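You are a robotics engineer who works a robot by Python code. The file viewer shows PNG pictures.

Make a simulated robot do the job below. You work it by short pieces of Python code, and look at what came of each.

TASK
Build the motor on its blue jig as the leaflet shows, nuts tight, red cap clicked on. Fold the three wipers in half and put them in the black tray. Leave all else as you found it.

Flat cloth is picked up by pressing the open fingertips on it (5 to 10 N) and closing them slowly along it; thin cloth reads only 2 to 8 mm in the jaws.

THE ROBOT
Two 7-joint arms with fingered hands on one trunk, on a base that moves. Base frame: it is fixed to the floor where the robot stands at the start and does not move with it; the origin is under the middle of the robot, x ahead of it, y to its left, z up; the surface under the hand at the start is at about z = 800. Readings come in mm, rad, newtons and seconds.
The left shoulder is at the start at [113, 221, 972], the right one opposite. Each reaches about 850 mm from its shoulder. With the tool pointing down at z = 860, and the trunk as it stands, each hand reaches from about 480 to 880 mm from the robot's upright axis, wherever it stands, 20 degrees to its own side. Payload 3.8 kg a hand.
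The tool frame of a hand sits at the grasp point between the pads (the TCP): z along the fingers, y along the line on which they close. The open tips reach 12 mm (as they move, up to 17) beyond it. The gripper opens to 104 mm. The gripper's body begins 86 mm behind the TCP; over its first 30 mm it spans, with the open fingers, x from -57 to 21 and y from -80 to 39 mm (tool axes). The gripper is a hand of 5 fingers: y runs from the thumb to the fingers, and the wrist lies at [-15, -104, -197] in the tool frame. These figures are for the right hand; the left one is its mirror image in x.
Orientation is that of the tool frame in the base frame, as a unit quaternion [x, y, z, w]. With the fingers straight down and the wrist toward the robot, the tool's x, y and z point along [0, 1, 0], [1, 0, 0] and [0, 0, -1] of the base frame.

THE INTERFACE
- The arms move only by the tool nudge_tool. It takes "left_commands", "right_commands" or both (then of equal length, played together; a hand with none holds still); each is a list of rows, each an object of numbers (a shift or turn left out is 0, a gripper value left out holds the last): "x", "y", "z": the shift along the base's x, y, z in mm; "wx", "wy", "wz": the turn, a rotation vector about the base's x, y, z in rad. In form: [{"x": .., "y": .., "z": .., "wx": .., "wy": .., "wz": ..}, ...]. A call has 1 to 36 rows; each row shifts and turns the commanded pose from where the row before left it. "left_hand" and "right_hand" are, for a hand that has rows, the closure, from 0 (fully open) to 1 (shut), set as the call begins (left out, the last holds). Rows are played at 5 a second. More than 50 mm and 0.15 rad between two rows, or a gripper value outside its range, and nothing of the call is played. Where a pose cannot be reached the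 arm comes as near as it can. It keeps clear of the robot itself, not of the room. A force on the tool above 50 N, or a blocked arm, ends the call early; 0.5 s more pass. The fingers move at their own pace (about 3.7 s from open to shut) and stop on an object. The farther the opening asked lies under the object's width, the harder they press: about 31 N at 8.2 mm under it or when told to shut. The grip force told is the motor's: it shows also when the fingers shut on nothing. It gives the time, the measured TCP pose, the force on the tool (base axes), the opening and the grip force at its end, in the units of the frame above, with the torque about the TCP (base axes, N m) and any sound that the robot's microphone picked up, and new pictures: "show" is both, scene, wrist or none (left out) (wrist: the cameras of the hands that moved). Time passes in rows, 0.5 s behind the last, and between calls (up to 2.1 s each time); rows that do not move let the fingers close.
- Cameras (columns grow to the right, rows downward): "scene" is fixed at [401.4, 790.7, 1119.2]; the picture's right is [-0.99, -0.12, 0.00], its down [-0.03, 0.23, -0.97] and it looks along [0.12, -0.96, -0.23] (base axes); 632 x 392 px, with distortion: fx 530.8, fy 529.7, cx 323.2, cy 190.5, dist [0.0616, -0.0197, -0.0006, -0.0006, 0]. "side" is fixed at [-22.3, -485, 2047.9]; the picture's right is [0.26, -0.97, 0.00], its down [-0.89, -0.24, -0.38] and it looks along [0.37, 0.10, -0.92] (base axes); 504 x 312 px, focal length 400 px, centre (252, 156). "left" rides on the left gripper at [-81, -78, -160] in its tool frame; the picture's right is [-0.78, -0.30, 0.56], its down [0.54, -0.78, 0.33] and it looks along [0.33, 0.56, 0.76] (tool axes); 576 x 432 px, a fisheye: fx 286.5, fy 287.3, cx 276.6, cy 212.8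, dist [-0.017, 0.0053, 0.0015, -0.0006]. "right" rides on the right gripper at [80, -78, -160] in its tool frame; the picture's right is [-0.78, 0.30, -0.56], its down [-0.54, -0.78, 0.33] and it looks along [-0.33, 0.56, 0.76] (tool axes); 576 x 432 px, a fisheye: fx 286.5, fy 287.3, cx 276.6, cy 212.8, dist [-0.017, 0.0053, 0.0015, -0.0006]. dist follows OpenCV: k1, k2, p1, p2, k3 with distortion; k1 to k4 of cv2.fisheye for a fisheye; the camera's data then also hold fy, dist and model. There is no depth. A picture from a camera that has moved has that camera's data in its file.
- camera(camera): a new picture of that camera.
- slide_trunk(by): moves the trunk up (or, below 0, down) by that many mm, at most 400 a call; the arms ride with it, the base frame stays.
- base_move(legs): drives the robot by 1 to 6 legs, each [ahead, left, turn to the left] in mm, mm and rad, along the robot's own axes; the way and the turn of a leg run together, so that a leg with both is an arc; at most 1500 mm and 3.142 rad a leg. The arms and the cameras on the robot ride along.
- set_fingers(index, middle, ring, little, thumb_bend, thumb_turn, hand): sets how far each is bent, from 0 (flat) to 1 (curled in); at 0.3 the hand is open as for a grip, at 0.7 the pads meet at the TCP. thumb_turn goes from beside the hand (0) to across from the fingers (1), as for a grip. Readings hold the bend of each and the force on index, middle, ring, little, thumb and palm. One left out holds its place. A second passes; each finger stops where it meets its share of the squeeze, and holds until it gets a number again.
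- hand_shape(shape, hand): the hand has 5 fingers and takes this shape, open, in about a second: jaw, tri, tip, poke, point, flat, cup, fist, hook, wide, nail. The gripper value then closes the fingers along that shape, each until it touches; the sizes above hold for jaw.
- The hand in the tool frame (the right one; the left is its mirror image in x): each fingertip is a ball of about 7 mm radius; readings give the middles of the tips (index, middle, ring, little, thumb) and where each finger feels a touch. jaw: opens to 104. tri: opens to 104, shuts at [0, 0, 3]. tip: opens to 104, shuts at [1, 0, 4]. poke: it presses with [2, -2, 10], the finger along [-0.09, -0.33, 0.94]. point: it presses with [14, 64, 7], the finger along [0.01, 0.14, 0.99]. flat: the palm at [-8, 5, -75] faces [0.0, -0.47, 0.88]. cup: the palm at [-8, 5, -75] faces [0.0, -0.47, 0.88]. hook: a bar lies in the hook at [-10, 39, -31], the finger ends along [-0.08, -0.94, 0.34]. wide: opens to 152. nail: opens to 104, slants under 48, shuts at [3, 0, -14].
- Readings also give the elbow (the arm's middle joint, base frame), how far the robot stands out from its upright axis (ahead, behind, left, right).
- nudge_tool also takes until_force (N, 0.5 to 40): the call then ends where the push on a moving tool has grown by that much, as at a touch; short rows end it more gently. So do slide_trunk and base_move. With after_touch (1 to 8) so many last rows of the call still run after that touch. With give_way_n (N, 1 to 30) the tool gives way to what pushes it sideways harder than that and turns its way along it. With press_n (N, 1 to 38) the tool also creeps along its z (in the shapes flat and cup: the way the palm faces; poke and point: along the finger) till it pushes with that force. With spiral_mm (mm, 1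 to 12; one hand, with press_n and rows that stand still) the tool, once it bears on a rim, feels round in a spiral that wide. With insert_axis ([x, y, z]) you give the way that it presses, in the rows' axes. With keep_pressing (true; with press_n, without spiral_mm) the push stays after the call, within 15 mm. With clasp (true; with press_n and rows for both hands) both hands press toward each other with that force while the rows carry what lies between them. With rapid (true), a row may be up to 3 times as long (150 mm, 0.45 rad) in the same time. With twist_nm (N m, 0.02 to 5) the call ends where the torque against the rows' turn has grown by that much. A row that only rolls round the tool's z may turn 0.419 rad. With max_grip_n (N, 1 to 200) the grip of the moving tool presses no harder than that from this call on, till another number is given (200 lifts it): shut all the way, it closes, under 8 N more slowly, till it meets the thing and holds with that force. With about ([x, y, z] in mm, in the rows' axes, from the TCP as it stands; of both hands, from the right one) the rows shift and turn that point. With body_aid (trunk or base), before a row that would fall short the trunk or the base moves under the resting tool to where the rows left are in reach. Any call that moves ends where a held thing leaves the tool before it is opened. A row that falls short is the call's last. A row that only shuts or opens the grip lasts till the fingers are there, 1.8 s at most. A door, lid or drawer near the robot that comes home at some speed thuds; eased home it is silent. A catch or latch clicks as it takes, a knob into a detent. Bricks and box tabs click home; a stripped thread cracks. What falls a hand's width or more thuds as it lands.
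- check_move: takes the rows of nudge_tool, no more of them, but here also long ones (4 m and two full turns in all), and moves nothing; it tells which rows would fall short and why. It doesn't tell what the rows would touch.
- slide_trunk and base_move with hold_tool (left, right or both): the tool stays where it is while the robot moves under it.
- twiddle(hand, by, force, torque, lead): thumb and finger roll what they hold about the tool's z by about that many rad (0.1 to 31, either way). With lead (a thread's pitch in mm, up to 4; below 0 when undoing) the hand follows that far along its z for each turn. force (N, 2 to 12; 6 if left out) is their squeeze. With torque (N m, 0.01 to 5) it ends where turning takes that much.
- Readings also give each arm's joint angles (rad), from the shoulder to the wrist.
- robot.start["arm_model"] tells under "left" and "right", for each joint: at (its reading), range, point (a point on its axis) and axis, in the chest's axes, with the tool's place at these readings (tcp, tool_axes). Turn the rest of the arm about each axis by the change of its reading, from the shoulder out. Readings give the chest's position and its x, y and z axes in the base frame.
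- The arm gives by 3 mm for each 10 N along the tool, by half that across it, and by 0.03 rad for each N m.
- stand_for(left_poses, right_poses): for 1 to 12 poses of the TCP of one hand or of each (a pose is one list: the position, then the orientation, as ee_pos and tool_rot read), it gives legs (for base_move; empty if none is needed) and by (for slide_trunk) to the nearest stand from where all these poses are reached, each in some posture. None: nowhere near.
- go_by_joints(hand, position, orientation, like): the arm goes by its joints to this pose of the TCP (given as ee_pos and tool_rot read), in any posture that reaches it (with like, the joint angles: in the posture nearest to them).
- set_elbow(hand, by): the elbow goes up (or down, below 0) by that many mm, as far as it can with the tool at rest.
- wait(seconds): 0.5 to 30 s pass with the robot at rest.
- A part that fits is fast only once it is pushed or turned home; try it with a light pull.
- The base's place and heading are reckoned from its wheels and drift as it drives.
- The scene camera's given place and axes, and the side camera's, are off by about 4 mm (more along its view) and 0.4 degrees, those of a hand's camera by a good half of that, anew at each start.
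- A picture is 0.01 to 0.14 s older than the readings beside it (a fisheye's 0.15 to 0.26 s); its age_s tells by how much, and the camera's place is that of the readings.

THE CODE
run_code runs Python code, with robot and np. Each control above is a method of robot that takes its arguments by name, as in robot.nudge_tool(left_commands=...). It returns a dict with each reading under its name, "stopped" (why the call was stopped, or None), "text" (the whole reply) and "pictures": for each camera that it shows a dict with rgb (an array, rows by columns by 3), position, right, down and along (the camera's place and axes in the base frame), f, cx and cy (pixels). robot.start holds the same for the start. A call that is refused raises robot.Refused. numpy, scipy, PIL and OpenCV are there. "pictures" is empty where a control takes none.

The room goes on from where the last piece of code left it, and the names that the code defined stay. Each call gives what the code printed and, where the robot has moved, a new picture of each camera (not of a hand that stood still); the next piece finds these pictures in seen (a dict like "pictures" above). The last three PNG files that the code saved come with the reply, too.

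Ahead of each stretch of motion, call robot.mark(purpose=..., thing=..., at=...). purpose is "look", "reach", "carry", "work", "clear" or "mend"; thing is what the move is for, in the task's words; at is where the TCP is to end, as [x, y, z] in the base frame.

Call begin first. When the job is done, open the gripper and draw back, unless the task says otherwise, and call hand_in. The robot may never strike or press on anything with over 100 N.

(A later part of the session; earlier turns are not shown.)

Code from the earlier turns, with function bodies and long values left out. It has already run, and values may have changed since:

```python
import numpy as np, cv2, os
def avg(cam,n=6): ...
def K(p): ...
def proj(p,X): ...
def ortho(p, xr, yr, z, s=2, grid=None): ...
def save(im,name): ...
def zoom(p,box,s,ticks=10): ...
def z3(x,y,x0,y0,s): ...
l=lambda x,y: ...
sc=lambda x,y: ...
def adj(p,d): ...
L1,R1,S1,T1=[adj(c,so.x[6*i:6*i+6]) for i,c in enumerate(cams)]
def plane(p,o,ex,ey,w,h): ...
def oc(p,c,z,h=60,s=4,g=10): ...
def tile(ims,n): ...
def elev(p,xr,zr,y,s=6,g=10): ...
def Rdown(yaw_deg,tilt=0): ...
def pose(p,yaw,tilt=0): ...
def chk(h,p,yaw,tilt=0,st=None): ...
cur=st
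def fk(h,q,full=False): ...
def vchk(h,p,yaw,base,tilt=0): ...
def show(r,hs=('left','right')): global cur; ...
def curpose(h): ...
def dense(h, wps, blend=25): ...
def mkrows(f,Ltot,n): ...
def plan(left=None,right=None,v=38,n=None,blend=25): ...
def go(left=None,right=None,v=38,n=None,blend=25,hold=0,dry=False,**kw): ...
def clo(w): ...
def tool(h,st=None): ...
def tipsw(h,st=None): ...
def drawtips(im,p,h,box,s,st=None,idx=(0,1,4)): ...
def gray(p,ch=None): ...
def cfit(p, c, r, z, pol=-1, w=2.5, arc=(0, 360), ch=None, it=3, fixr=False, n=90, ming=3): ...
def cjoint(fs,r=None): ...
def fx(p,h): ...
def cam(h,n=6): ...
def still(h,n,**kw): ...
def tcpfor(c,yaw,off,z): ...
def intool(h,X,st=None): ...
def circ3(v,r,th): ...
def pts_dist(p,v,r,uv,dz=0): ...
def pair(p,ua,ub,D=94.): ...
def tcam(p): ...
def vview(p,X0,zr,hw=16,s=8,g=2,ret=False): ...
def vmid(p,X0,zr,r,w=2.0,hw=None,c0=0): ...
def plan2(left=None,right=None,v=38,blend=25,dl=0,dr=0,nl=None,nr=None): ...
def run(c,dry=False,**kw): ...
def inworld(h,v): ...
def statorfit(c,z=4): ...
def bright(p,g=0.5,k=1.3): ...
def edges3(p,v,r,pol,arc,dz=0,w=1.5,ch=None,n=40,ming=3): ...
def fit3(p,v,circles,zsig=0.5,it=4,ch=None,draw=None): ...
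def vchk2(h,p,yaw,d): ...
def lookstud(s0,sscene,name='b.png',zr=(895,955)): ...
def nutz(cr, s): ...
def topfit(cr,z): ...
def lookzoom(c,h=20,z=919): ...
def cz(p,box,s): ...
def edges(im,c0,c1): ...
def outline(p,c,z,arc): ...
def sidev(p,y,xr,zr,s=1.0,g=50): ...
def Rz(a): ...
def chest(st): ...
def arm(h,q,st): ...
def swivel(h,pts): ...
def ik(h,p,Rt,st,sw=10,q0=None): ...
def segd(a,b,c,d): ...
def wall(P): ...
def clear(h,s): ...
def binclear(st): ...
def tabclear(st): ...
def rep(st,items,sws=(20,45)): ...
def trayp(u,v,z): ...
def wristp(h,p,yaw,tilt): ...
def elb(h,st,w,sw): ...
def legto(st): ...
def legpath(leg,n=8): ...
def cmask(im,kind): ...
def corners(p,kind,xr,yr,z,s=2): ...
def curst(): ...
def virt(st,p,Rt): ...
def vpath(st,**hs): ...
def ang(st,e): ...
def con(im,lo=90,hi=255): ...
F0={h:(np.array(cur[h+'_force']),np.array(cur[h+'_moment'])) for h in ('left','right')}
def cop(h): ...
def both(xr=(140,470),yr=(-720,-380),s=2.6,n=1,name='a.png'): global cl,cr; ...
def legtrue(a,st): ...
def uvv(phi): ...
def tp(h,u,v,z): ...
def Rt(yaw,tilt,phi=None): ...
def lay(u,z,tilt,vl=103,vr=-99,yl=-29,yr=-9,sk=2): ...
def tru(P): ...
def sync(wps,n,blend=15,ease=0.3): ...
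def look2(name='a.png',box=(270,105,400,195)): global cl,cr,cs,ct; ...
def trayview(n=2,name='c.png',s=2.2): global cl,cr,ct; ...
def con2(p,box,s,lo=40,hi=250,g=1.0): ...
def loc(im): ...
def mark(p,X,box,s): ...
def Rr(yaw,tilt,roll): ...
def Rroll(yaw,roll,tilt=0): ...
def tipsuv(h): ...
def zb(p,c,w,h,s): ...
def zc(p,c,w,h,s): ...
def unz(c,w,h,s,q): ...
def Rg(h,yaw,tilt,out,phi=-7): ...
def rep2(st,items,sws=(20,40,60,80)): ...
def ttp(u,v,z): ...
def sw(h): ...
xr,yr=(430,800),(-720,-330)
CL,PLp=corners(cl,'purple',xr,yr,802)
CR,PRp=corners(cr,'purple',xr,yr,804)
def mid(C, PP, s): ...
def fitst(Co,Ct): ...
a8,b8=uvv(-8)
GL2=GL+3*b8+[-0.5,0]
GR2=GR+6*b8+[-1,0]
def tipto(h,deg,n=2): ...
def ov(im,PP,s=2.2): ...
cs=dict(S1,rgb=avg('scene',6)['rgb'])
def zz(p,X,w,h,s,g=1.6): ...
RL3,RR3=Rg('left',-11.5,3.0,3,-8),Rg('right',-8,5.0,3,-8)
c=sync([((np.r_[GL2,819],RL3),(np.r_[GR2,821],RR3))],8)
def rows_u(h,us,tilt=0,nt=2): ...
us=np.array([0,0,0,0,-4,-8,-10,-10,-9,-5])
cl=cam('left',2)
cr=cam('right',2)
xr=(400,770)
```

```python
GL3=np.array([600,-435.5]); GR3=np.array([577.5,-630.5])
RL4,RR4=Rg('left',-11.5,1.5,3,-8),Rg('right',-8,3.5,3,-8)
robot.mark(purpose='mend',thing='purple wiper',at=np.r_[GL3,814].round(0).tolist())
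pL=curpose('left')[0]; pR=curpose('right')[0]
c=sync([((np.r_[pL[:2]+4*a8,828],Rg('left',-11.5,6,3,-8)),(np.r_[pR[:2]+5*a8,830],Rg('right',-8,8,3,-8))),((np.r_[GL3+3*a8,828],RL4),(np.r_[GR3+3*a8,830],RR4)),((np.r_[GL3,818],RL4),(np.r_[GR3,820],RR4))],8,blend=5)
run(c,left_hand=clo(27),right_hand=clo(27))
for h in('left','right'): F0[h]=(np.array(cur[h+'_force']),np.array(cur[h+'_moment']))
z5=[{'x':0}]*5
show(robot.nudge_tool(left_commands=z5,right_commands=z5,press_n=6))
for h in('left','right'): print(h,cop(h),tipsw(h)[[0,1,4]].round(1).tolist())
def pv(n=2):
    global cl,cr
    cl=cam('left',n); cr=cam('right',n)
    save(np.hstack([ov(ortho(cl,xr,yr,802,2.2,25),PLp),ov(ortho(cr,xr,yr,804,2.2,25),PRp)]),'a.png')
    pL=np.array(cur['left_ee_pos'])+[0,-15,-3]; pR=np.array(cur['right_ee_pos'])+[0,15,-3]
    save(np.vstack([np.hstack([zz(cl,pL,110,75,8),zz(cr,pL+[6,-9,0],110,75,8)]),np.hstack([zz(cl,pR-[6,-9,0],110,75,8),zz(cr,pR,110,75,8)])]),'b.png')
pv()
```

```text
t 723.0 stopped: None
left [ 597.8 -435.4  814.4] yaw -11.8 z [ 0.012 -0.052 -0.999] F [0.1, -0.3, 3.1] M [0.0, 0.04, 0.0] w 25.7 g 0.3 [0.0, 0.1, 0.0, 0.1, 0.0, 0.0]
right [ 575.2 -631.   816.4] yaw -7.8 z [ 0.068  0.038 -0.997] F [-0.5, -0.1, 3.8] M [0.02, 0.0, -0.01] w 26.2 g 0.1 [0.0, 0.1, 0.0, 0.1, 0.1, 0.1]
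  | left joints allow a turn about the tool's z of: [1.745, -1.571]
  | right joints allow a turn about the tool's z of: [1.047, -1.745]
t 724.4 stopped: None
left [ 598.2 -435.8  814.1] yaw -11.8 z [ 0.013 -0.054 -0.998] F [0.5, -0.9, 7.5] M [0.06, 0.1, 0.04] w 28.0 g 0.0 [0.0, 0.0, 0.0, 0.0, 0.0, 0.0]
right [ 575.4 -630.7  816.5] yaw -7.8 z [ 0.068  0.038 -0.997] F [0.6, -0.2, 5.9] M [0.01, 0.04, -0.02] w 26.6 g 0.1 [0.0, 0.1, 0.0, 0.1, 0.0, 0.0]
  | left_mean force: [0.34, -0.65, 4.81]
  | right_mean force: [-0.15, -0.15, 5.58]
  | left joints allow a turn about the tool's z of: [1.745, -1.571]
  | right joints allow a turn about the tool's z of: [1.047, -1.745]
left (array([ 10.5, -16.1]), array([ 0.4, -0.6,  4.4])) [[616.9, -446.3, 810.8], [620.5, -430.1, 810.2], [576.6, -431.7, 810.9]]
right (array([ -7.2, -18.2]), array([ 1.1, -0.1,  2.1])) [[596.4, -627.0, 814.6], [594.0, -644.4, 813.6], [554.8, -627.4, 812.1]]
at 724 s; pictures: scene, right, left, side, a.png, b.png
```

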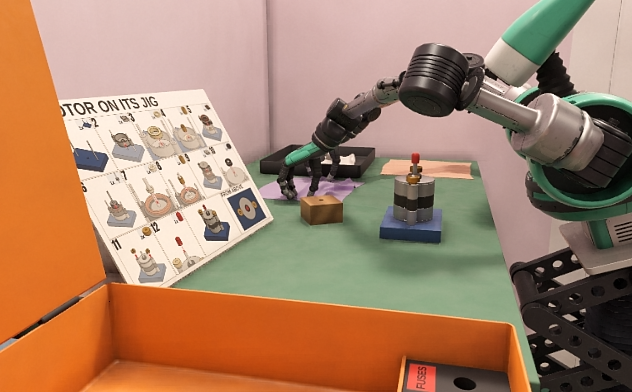

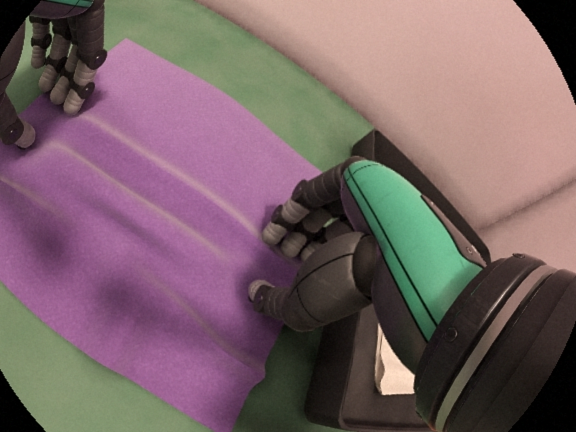

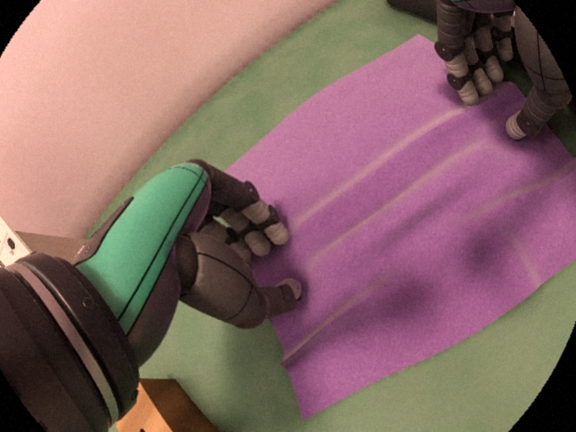

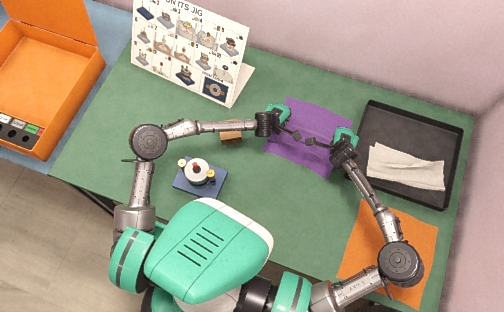

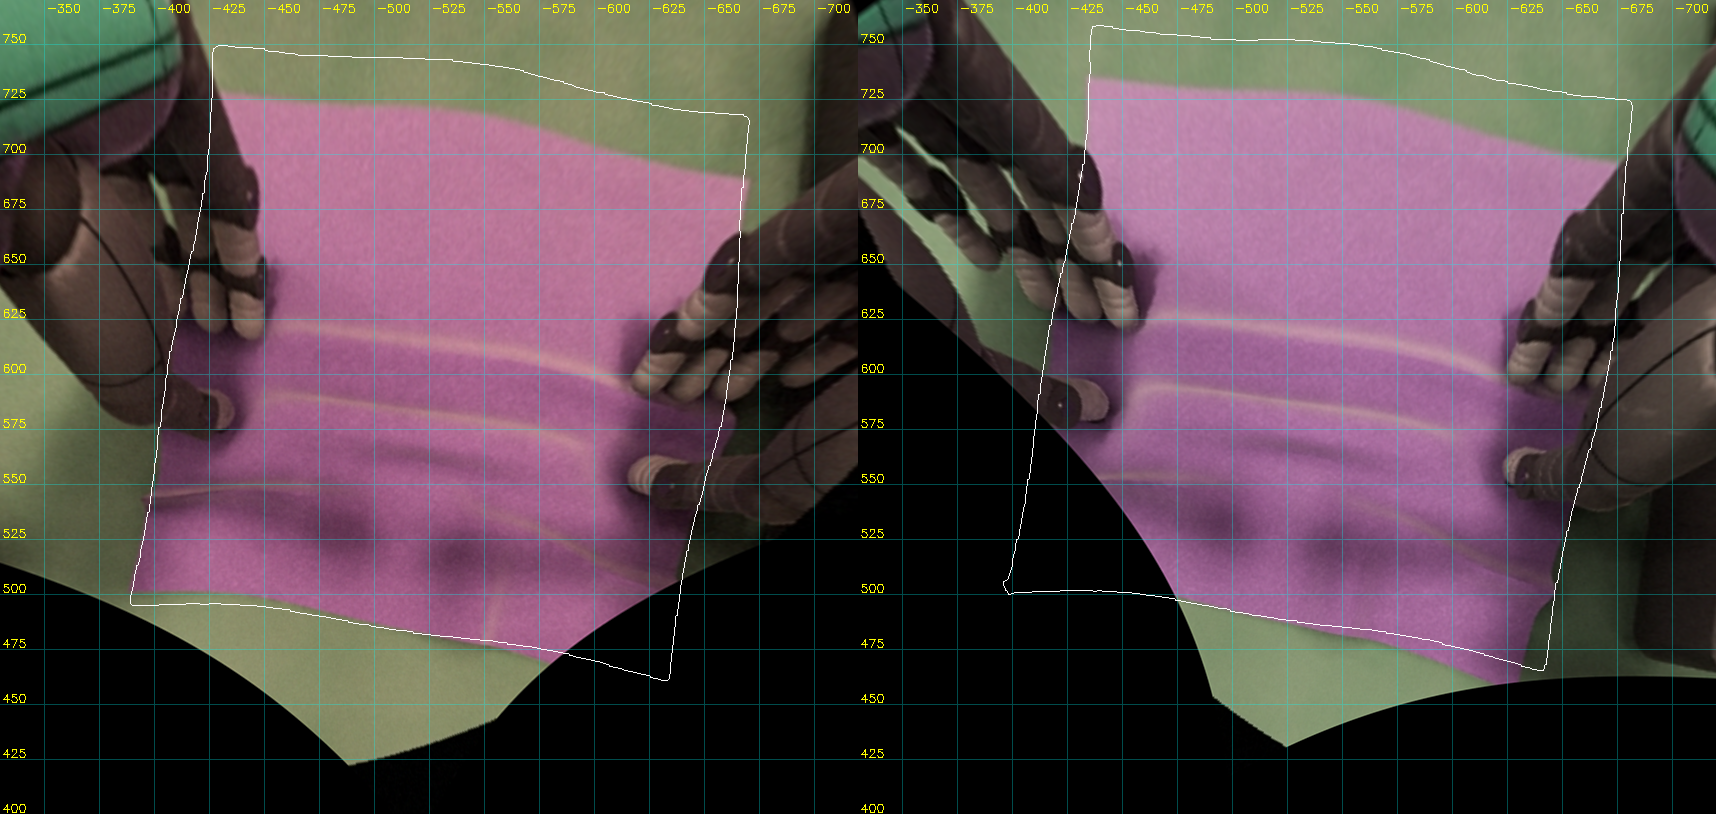

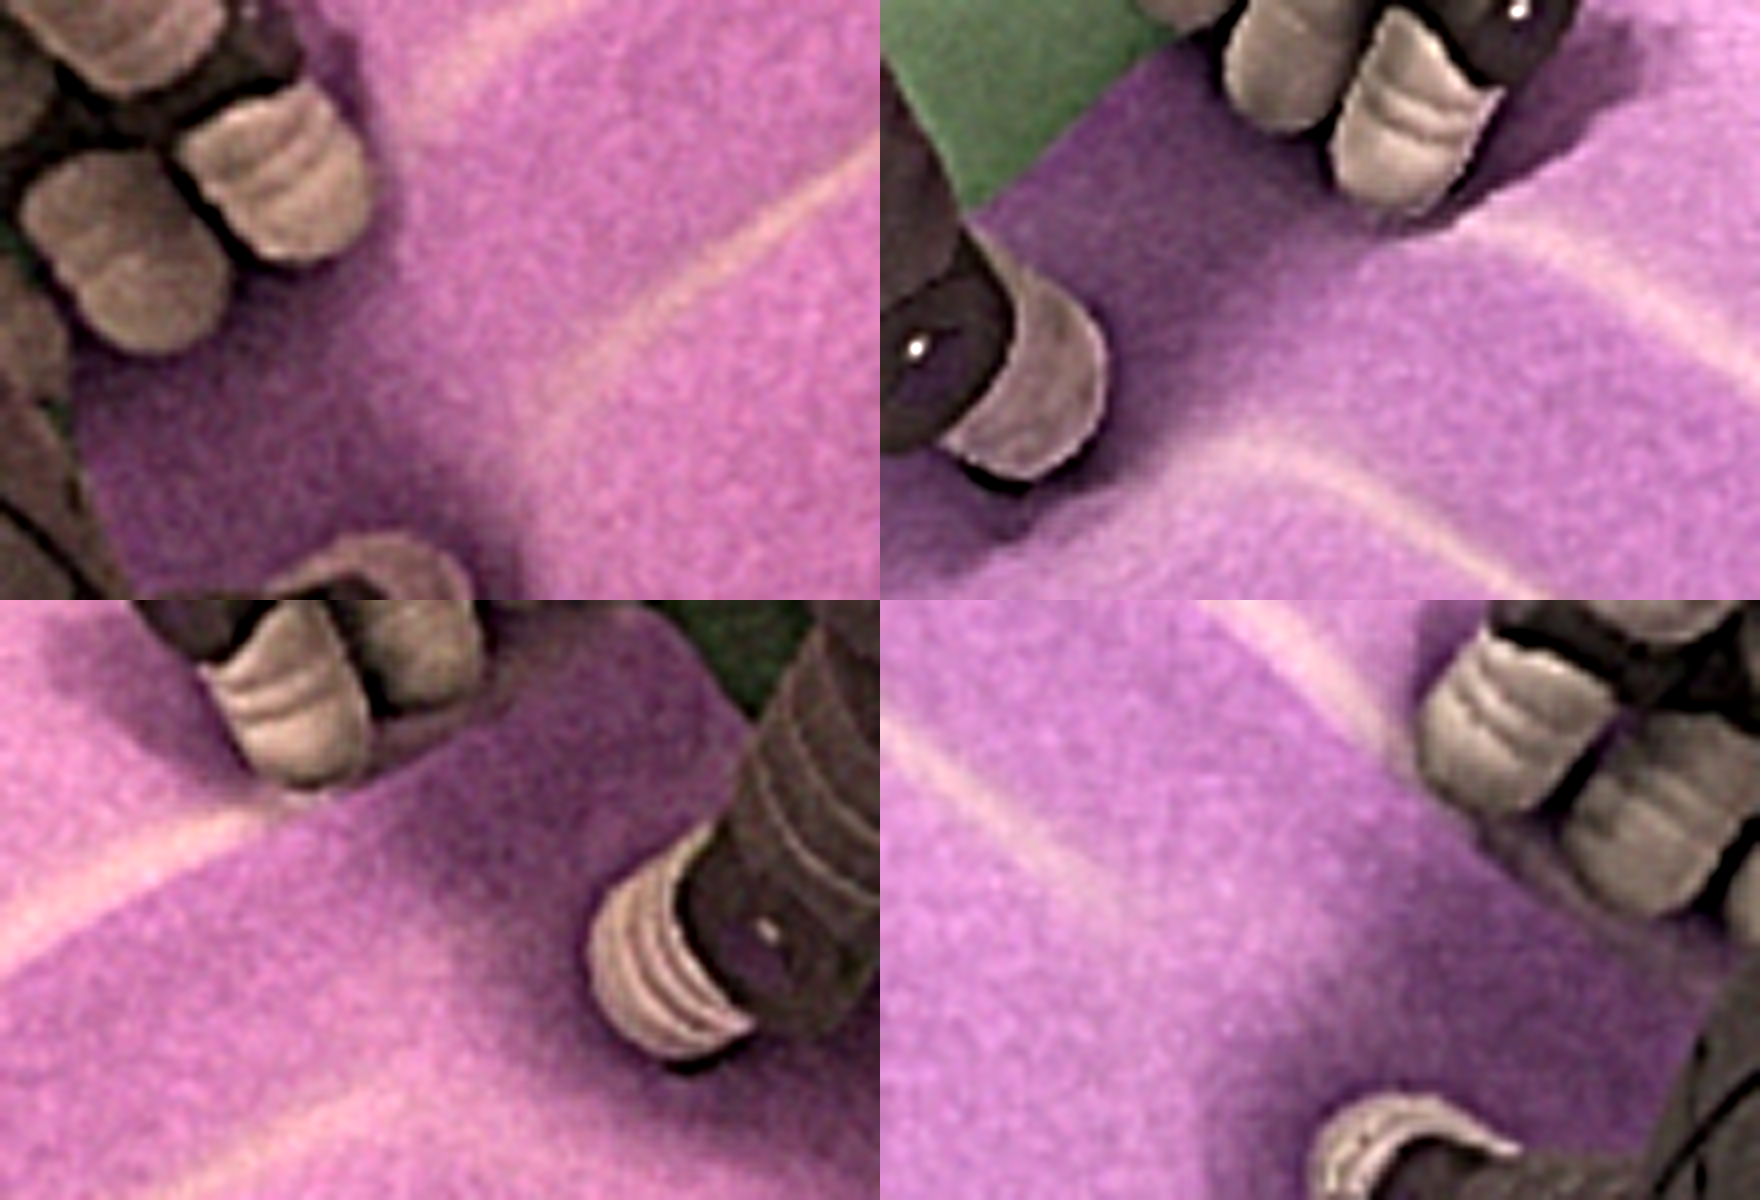

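```python
F0['left']=(np.array([-.4,.1,.1]),np.array([0,-.05,.01])); F0['right']=(np.array([-.3,.2,.3]),np.array([-.03,-.02,-.03]))
robot.mark(purpose='work',thing='purple wiper',at=np.r_[GL3,814].round(0).tolist())
z5=[{'x':0}]*6
show(robot.nudge_tool(left_commands=z5,right_commands=z5,left_hand=1.0,right_hand=1.0,press_n=5,max_grip_n=6.5))
for h in('left','right'): print(h,cop(h),tipsw(h)[[0,1,4]].round(1).tolist())
pv(3)
```

```text
t 727.2 stopped: None
left [ 597.6 -435.8  813.3] yaw -11.8 z [ 0.012 -0.052 -0.999] F [-1.3, -0.5, 5.4] M [0.05, -0.02, 0.03] w 0.0 g 6.3 [0.0, 0.0, 0.0, 0.0, 0.0, 0.0]
right [ 575.4 -630.5  816.7] yaw -7.8 z [ 0.072  0.039 -0.997] F [0.2, 0.5, 4.8] M [0.0, -0.04, -0.01] w 0.0 g 6.5 [0.0, 0.0, 0.1, 0.0, 0.0, 0.0]
  | left_mean force: [-1.07, -0.26, 4.12]
  | right_mean force: [0.14, 0.23, 4.84]
  | left joints allow a turn about the tool's z of: [1.745, -1.571]
  | right joints allow a turn about the tool's z of: [1.047, -1.745]
left (array([ 8.1, -7.5]), array([-0.9, -0.6,  5.3])) [[594.5, -440.1, 811.6], [599.6, -425.3, 809.8], [585.9, -431.7, 810.6]]
right (array([7.2, 3.5]), array([0.5, 0.3, 4.5])) [[577.5, -624.6, 813.2], [575.1, -641.7, 812.1], [563.2, -627.6, 813.5]]
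at 727 s; pictures: scene, right, left, side, a.png, b.png
```

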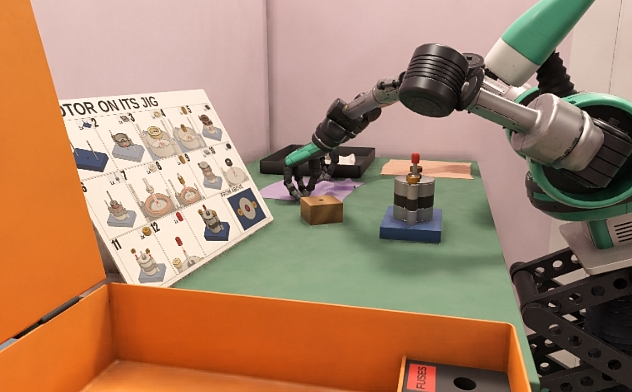

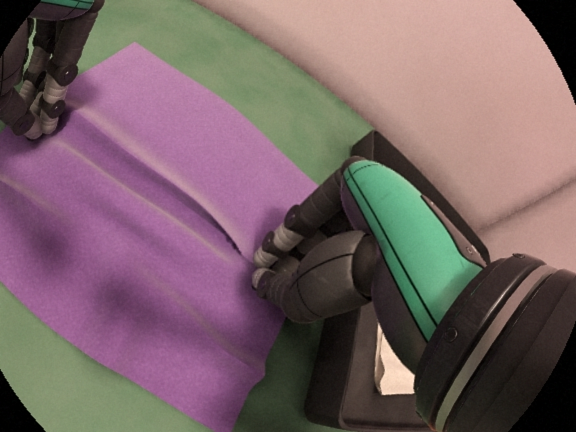

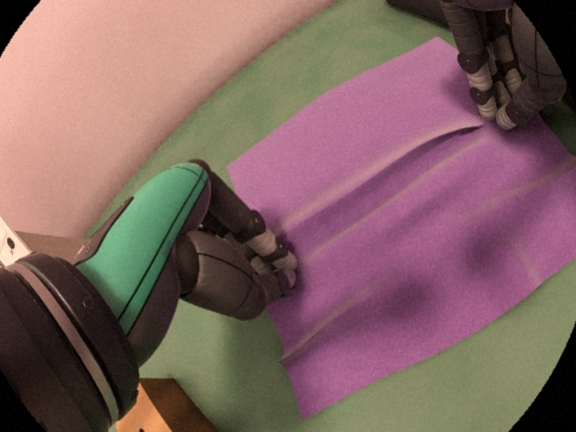

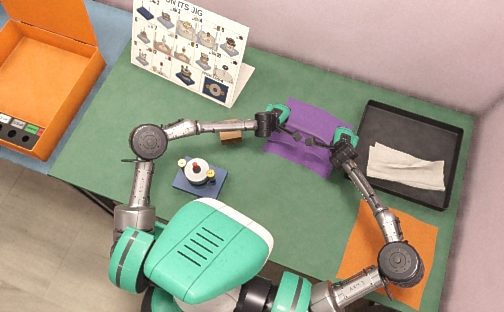

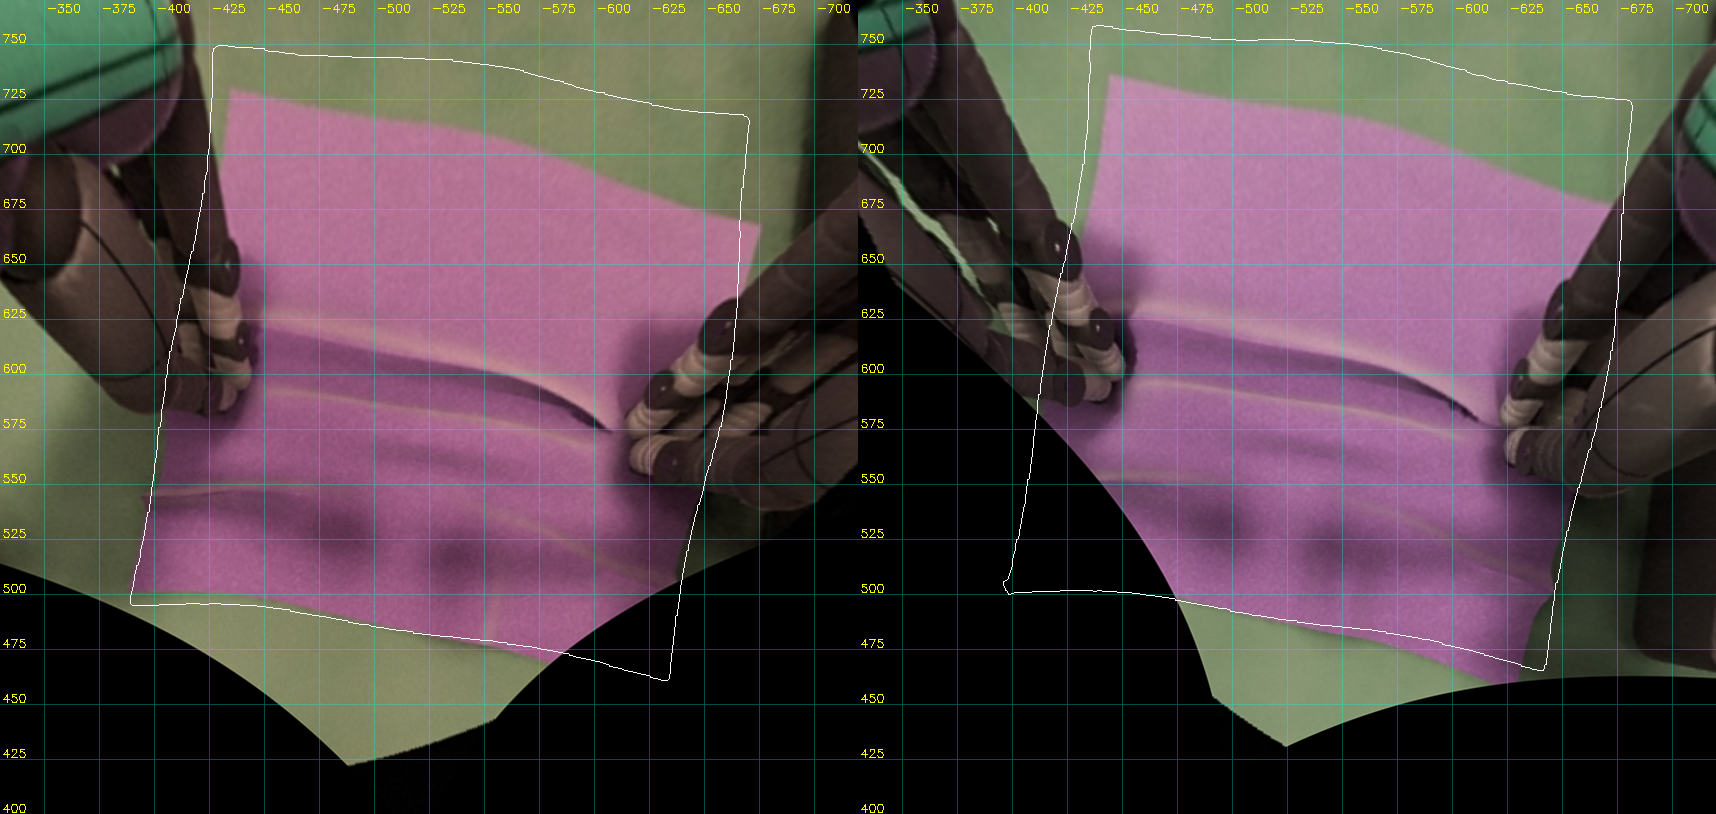

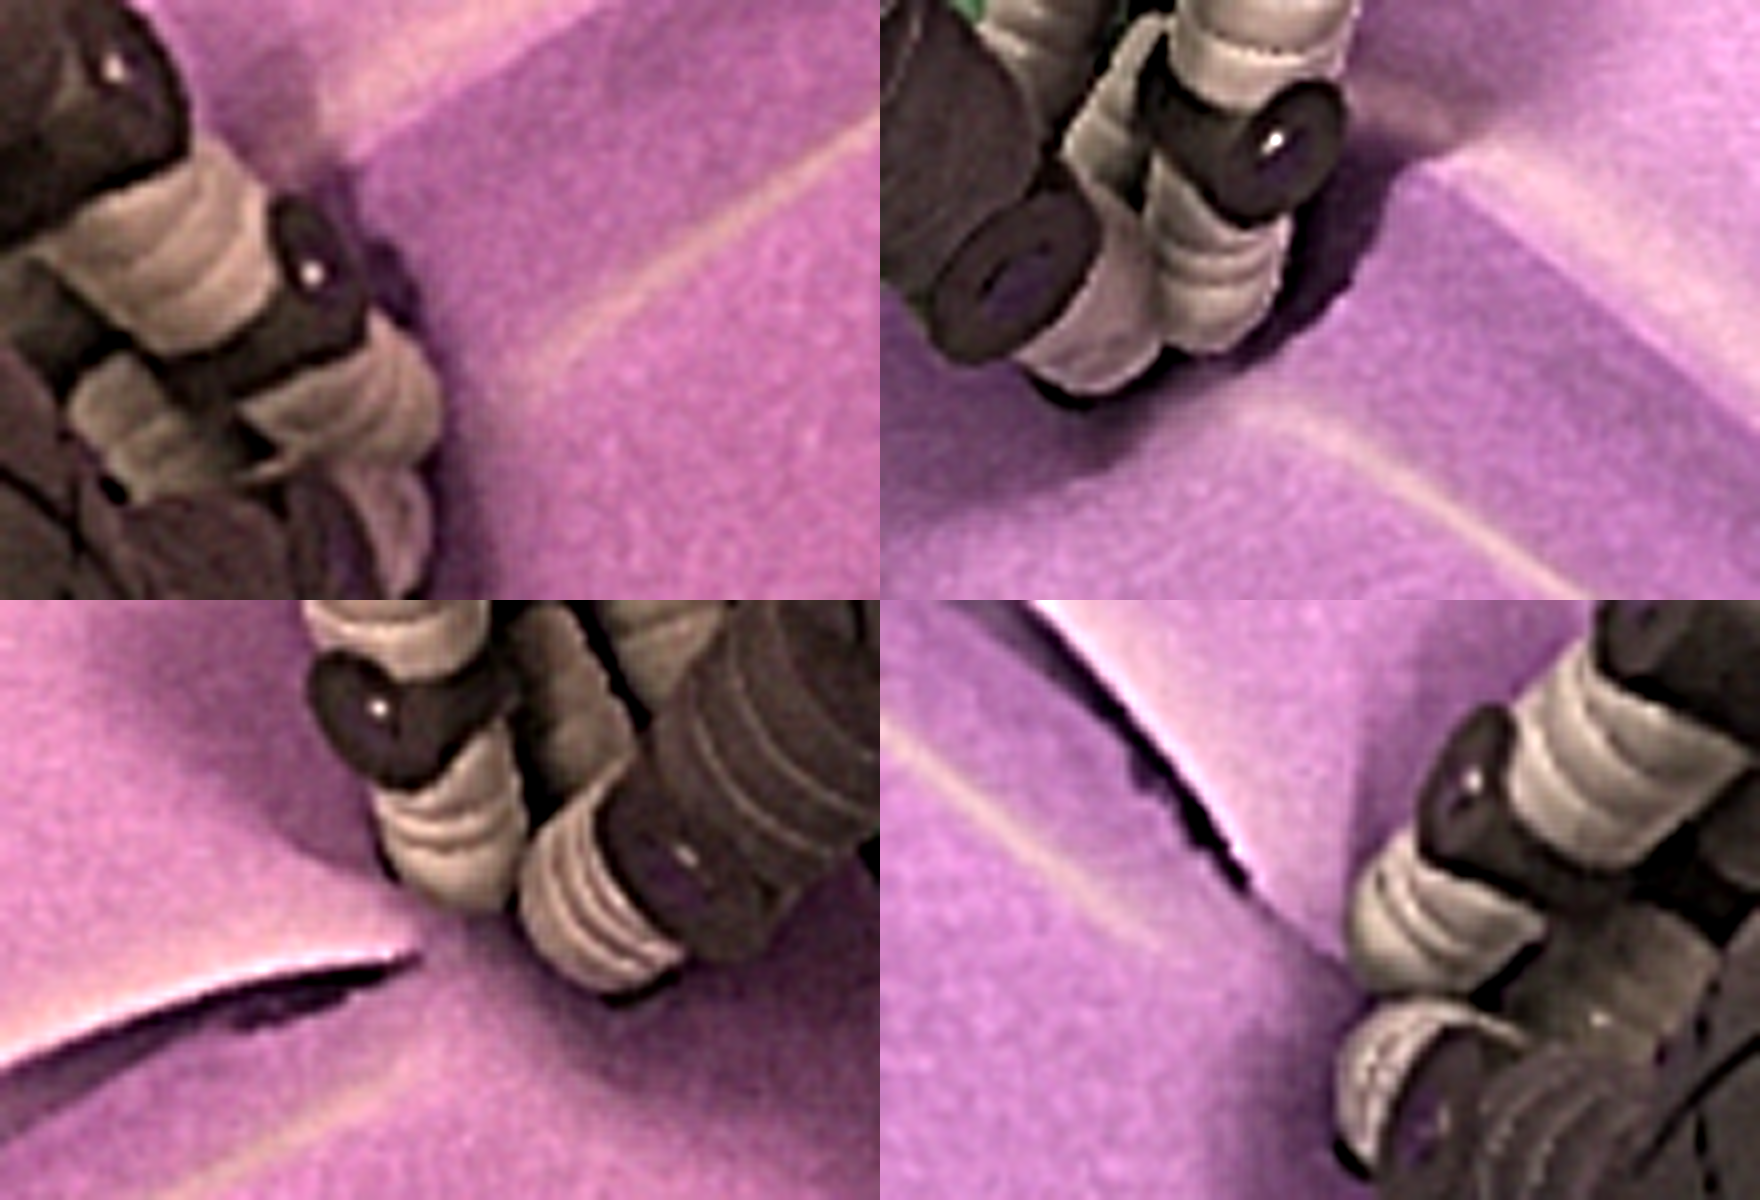

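```python
robot.mark(purpose='mend',thing='purple wiper',at=[580,-631,816])
rows=[dict(r_) for r_ in tipto('right',0.8,1)]+[{'x':0}]*4
for k,d in enumerate([0,1.5,2,1.5,0]): rows[k]=dict(rows[k],x=d*a8[0],y=d*a8[1])
show(robot.nudge_tool(right_commands=rows,right_hand=clo(40),press_n=4),['right'])
print(cop('right'),tipsw('right')[[0,1,4]].round(1).tolist())
pL=curpose('left')[0]; pR,qR=curpose('right')
c=sync([((pL+[0,0,14],RL4),(pR+[0,0,3],qR)),((np.r_[609,-437,830],RL4),(np.r_[pR[:2],828],RR4))],4,blend=3); run(c)
pv(3)
cs=dict(S1,rgb=avg('scene',6)['rgb']); save(zoom(cs,(255,160,365,210),14),'c.png')
```

```text
t 728.7 stopped: None
right [ 578.9 -631.6  815.3] yaw -7.9 z [ 0.053  0.046 -0.998] F [-2.4, 0.3, 2.9] M [-0.01, 0.01, -0.03] w 39.7 g 4.8 [0.0, 0.0, 0.0, 0.1, 0.0, 0.1]
  | right joints allow a turn about the tool's z of: [0.873, -1.571]
(array([  6.1, -12.5]), array([-2.1,  0.1,  2.6])) [[603.7, -629.3, 813.7], [607.1, -646.3, 812.0], [558.2, -626.9, 813.1]]
t 730.3 stopped: None
left [ 609.8 -437.1  826.6] yaw -11.4 z [ 0.018 -0.05  -0.999] F [-0.3, 0.2, -0.1] M [-0.05, -0.06, -0.01] w 0.0 g 2.8 [0.1, 0.0, 0.1, 0.0, 0.0, 0.0]
right [ 580.9 -632.   825.7] yaw -8.3 z [ 0.061  0.037 -0.997] F [-0.6, 0.1, -0.1] M [-0.01, -0.09, -0.04] w 39.2 g 0.1 [0.0, 0.1, 0.0, 0.0, 0.1, 0.0]
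  | left joints allow a turn about the tool's z of: [1.745, -1.396]
  | right joints allow a turn about the tool's z of: [0.873, -1.571]
at 730 s; pictures: scene, right, left, side, a.png, b.png, c.png
```

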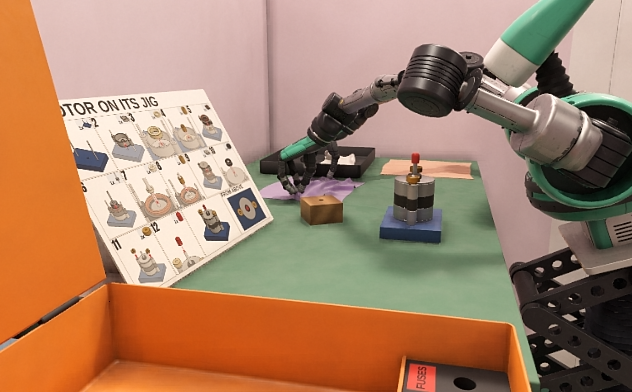

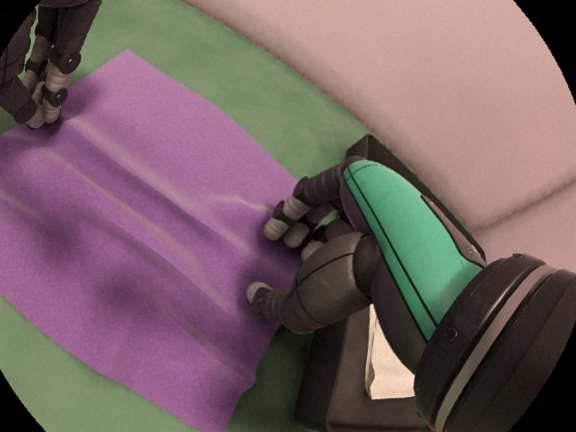

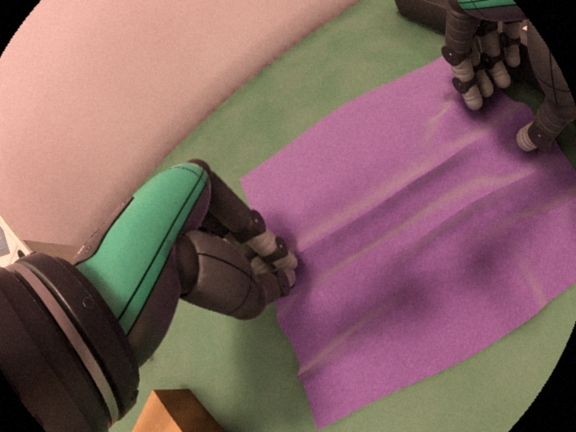

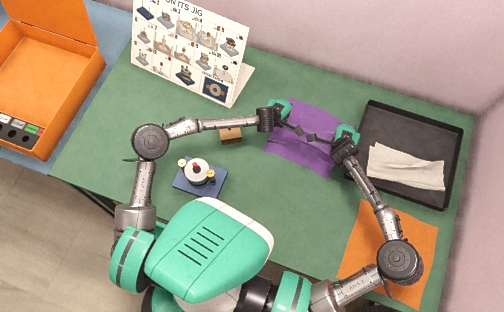

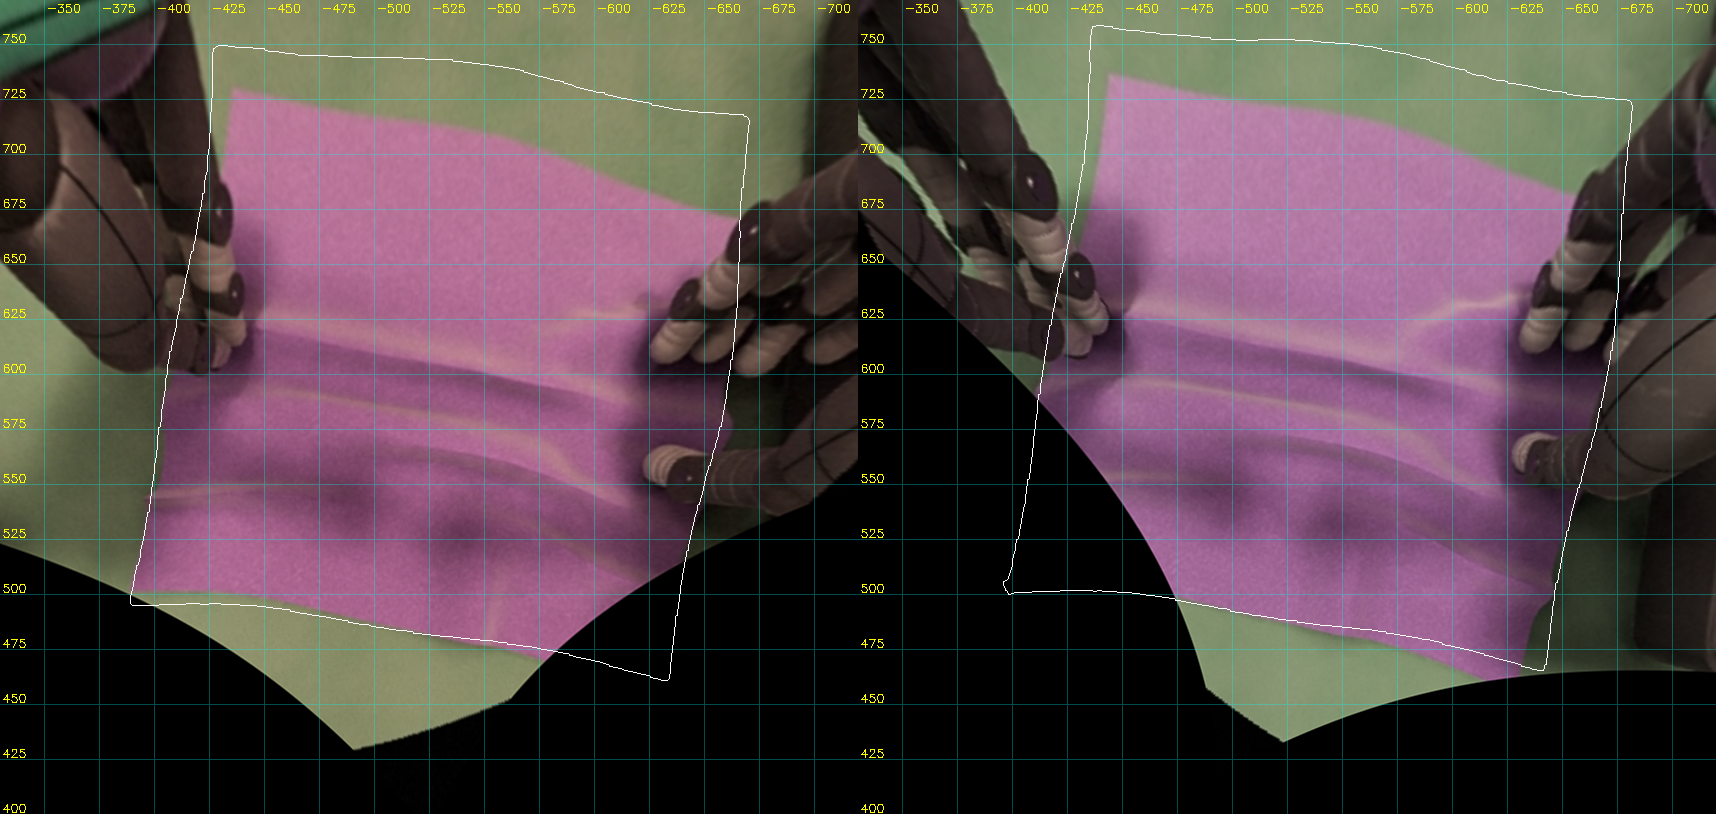

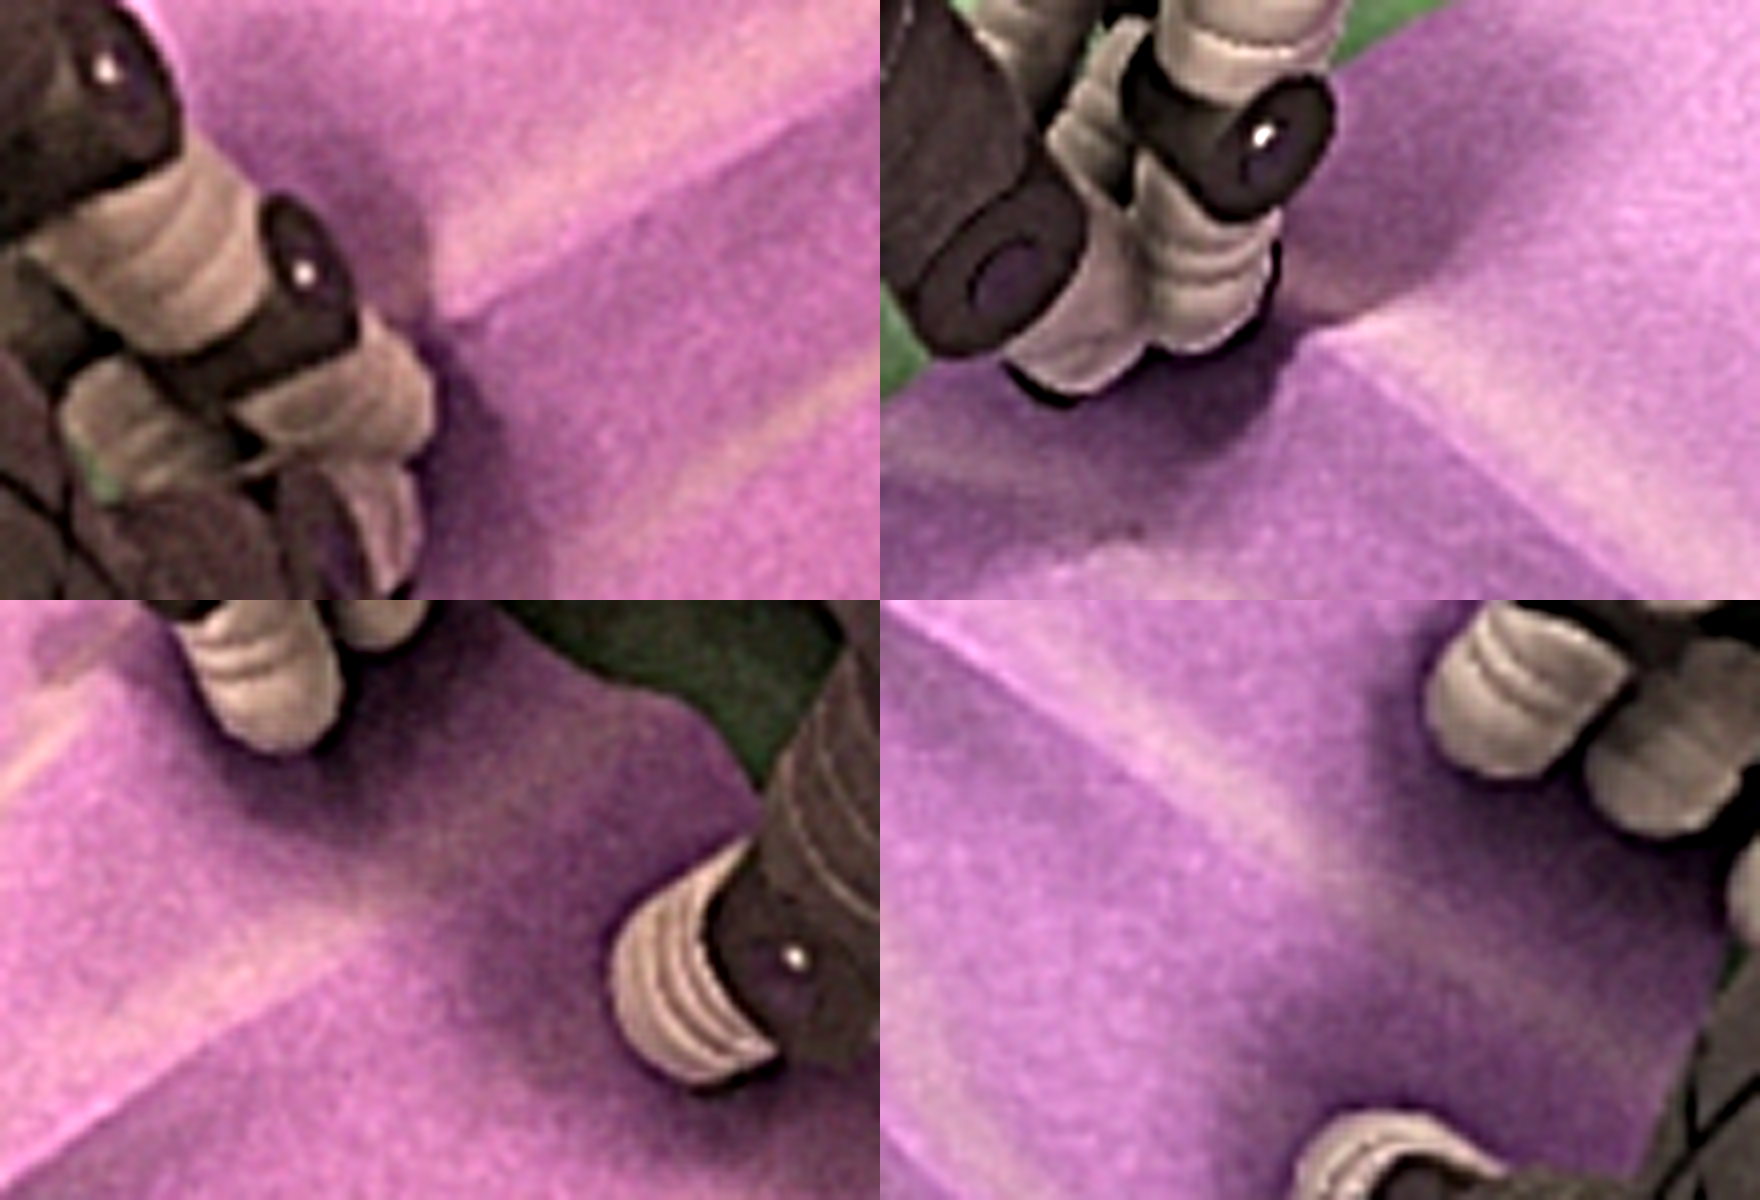

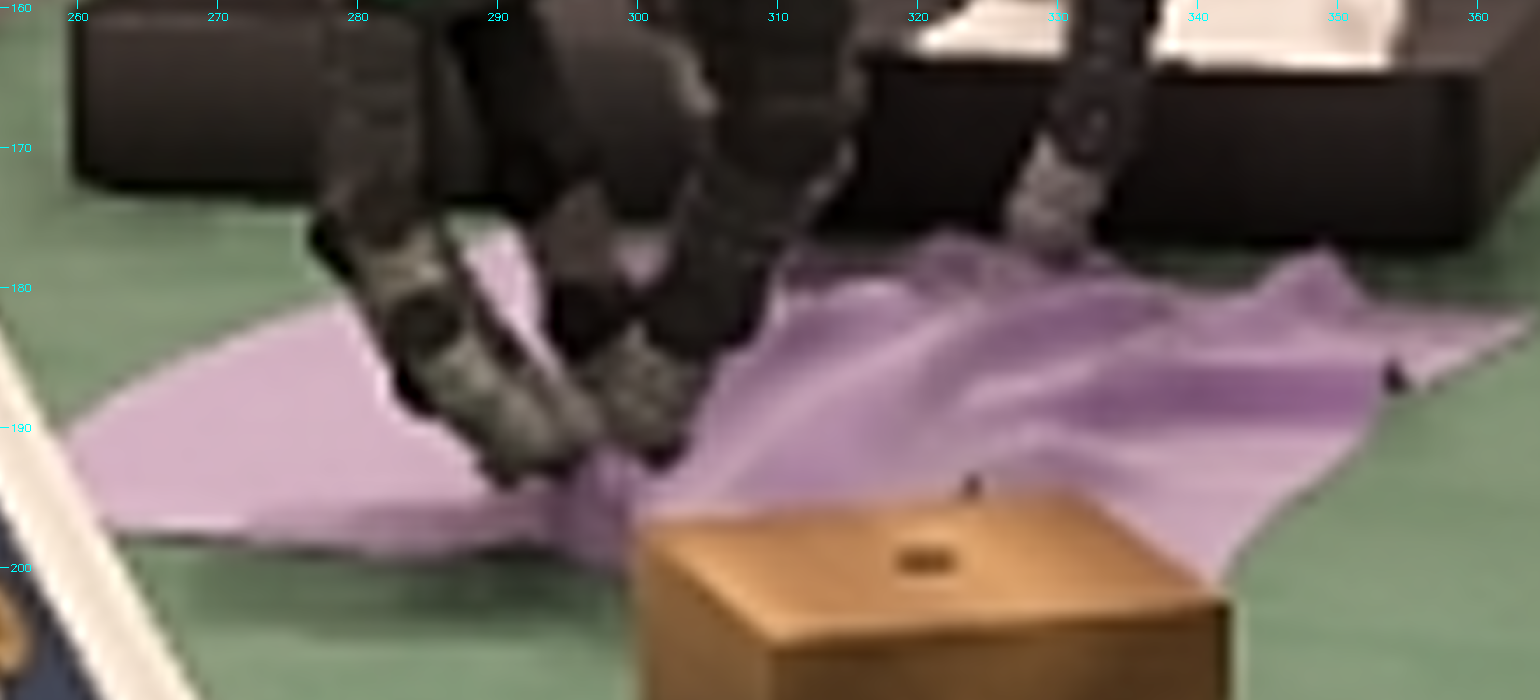

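```python
GL4=np.array([612.5,-437.5]); GR4=np.array([576,-631.5])
RL5,RR5=Rg('left',-11.5,1.0,3,-8),Rg('right',-8,2.9,3,-8)
robot.mark(purpose='mend',thing='purple wiper',at=np.r_[GL4,814].round(0).tolist())
c=sync([((np.r_[GL4,832],RL5),(np.r_[GR4,828],RR5))],2); 
for k in c: c[k]=c[k]+[{'x':0}]*4
for k,dzs in(('left_commands',[-5,-6,-3.5]),('right_commands',[-3,-4,-1.5])): c[k]=c[k]+[dict(z=z) for z in dzs]
run(c,left_hand=clo(45),right_hand=clo(45))
z5=[{'x':0}]*5
show(robot.nudge_tool(left_commands=z5,right_commands=z5,press_n=7))
for h in('left','right'): print(h,cop(h),tipsw(h)[[0,1,4]].round(1).tolist())
pv(2)
```

```text
t 732.5 stopped: None
left [ 612.9 -437.2  817. ] yaw -11.4 z [ 0.013 -0.059 -0.998] F [-0.3, 0.2, 0.0] M [-0.04, -0.04, 0.01] w 44.5 g 0.0 [0.0, 0.1, 0.1, 0.1, 0.0, 0.0]
right [ 575.8 -631.4  819.8] yaw -7.9 z [ 0.06   0.047 -0.997] F [-0.5, -0.1, 0.3] M [0.02, -0.05, 0.0] w 44.9 g 0.0 [0.0, 0.0, 0.0, 0.0, 0.0, 0.0]
  | left joints allow a turn about the tool's z of: [1.571, -1.396]
  | right joints allow a turn about the tool's z of: [1.047, -1.745]
t 734.0 stopped: None
left [ 611.6 -437.7  814.6] yaw -11.3 z [ 0.008 -0.06  -0.998] F [0.1, 0.1, 7.6] M [0.07, 0.17, 0.01] w 44.5 g 0.2 [0.0, 0.0, 0.0, 0.1, 0.0, 0.1]
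right [ 575.2 -630.7  816.1] yaw -7.9 z [ 0.057  0.047 -0.997] F [-0.1, -1.1, 8.8] M [0.02, 0.24, 0.02] w 44.9 g 0.0 [0.0, 0.1, 0.0, 0.1, 0.1, 0.1]
  | left_mean force: [-0.21, 0.17, 5.28]
  | right_mean force: [-0.34, -0.64, 5.28]
  | left joints allow a turn about the tool's z of: [1.571, -1.396]
  | right joints allow a turn about the tool's z of: [1.047, -1.745]
left (array([  3.4, -30.6]), array([0.5, 0. , 7.5])) [[639.1, -449.4, 811.1], [642.9, -433.6, 811.0], [582.6, -431.4, 810.3]]
right (array([  1.7, -31.1]), array([ 0.2, -1.3,  8.5])) [[605.7, -628.7, 814.2], [603.3, -645.8, 814.2], [546.8, -626.2, 811.7]]
at 734 s; pictures: scene, right, left, side, a.png, b.png
```

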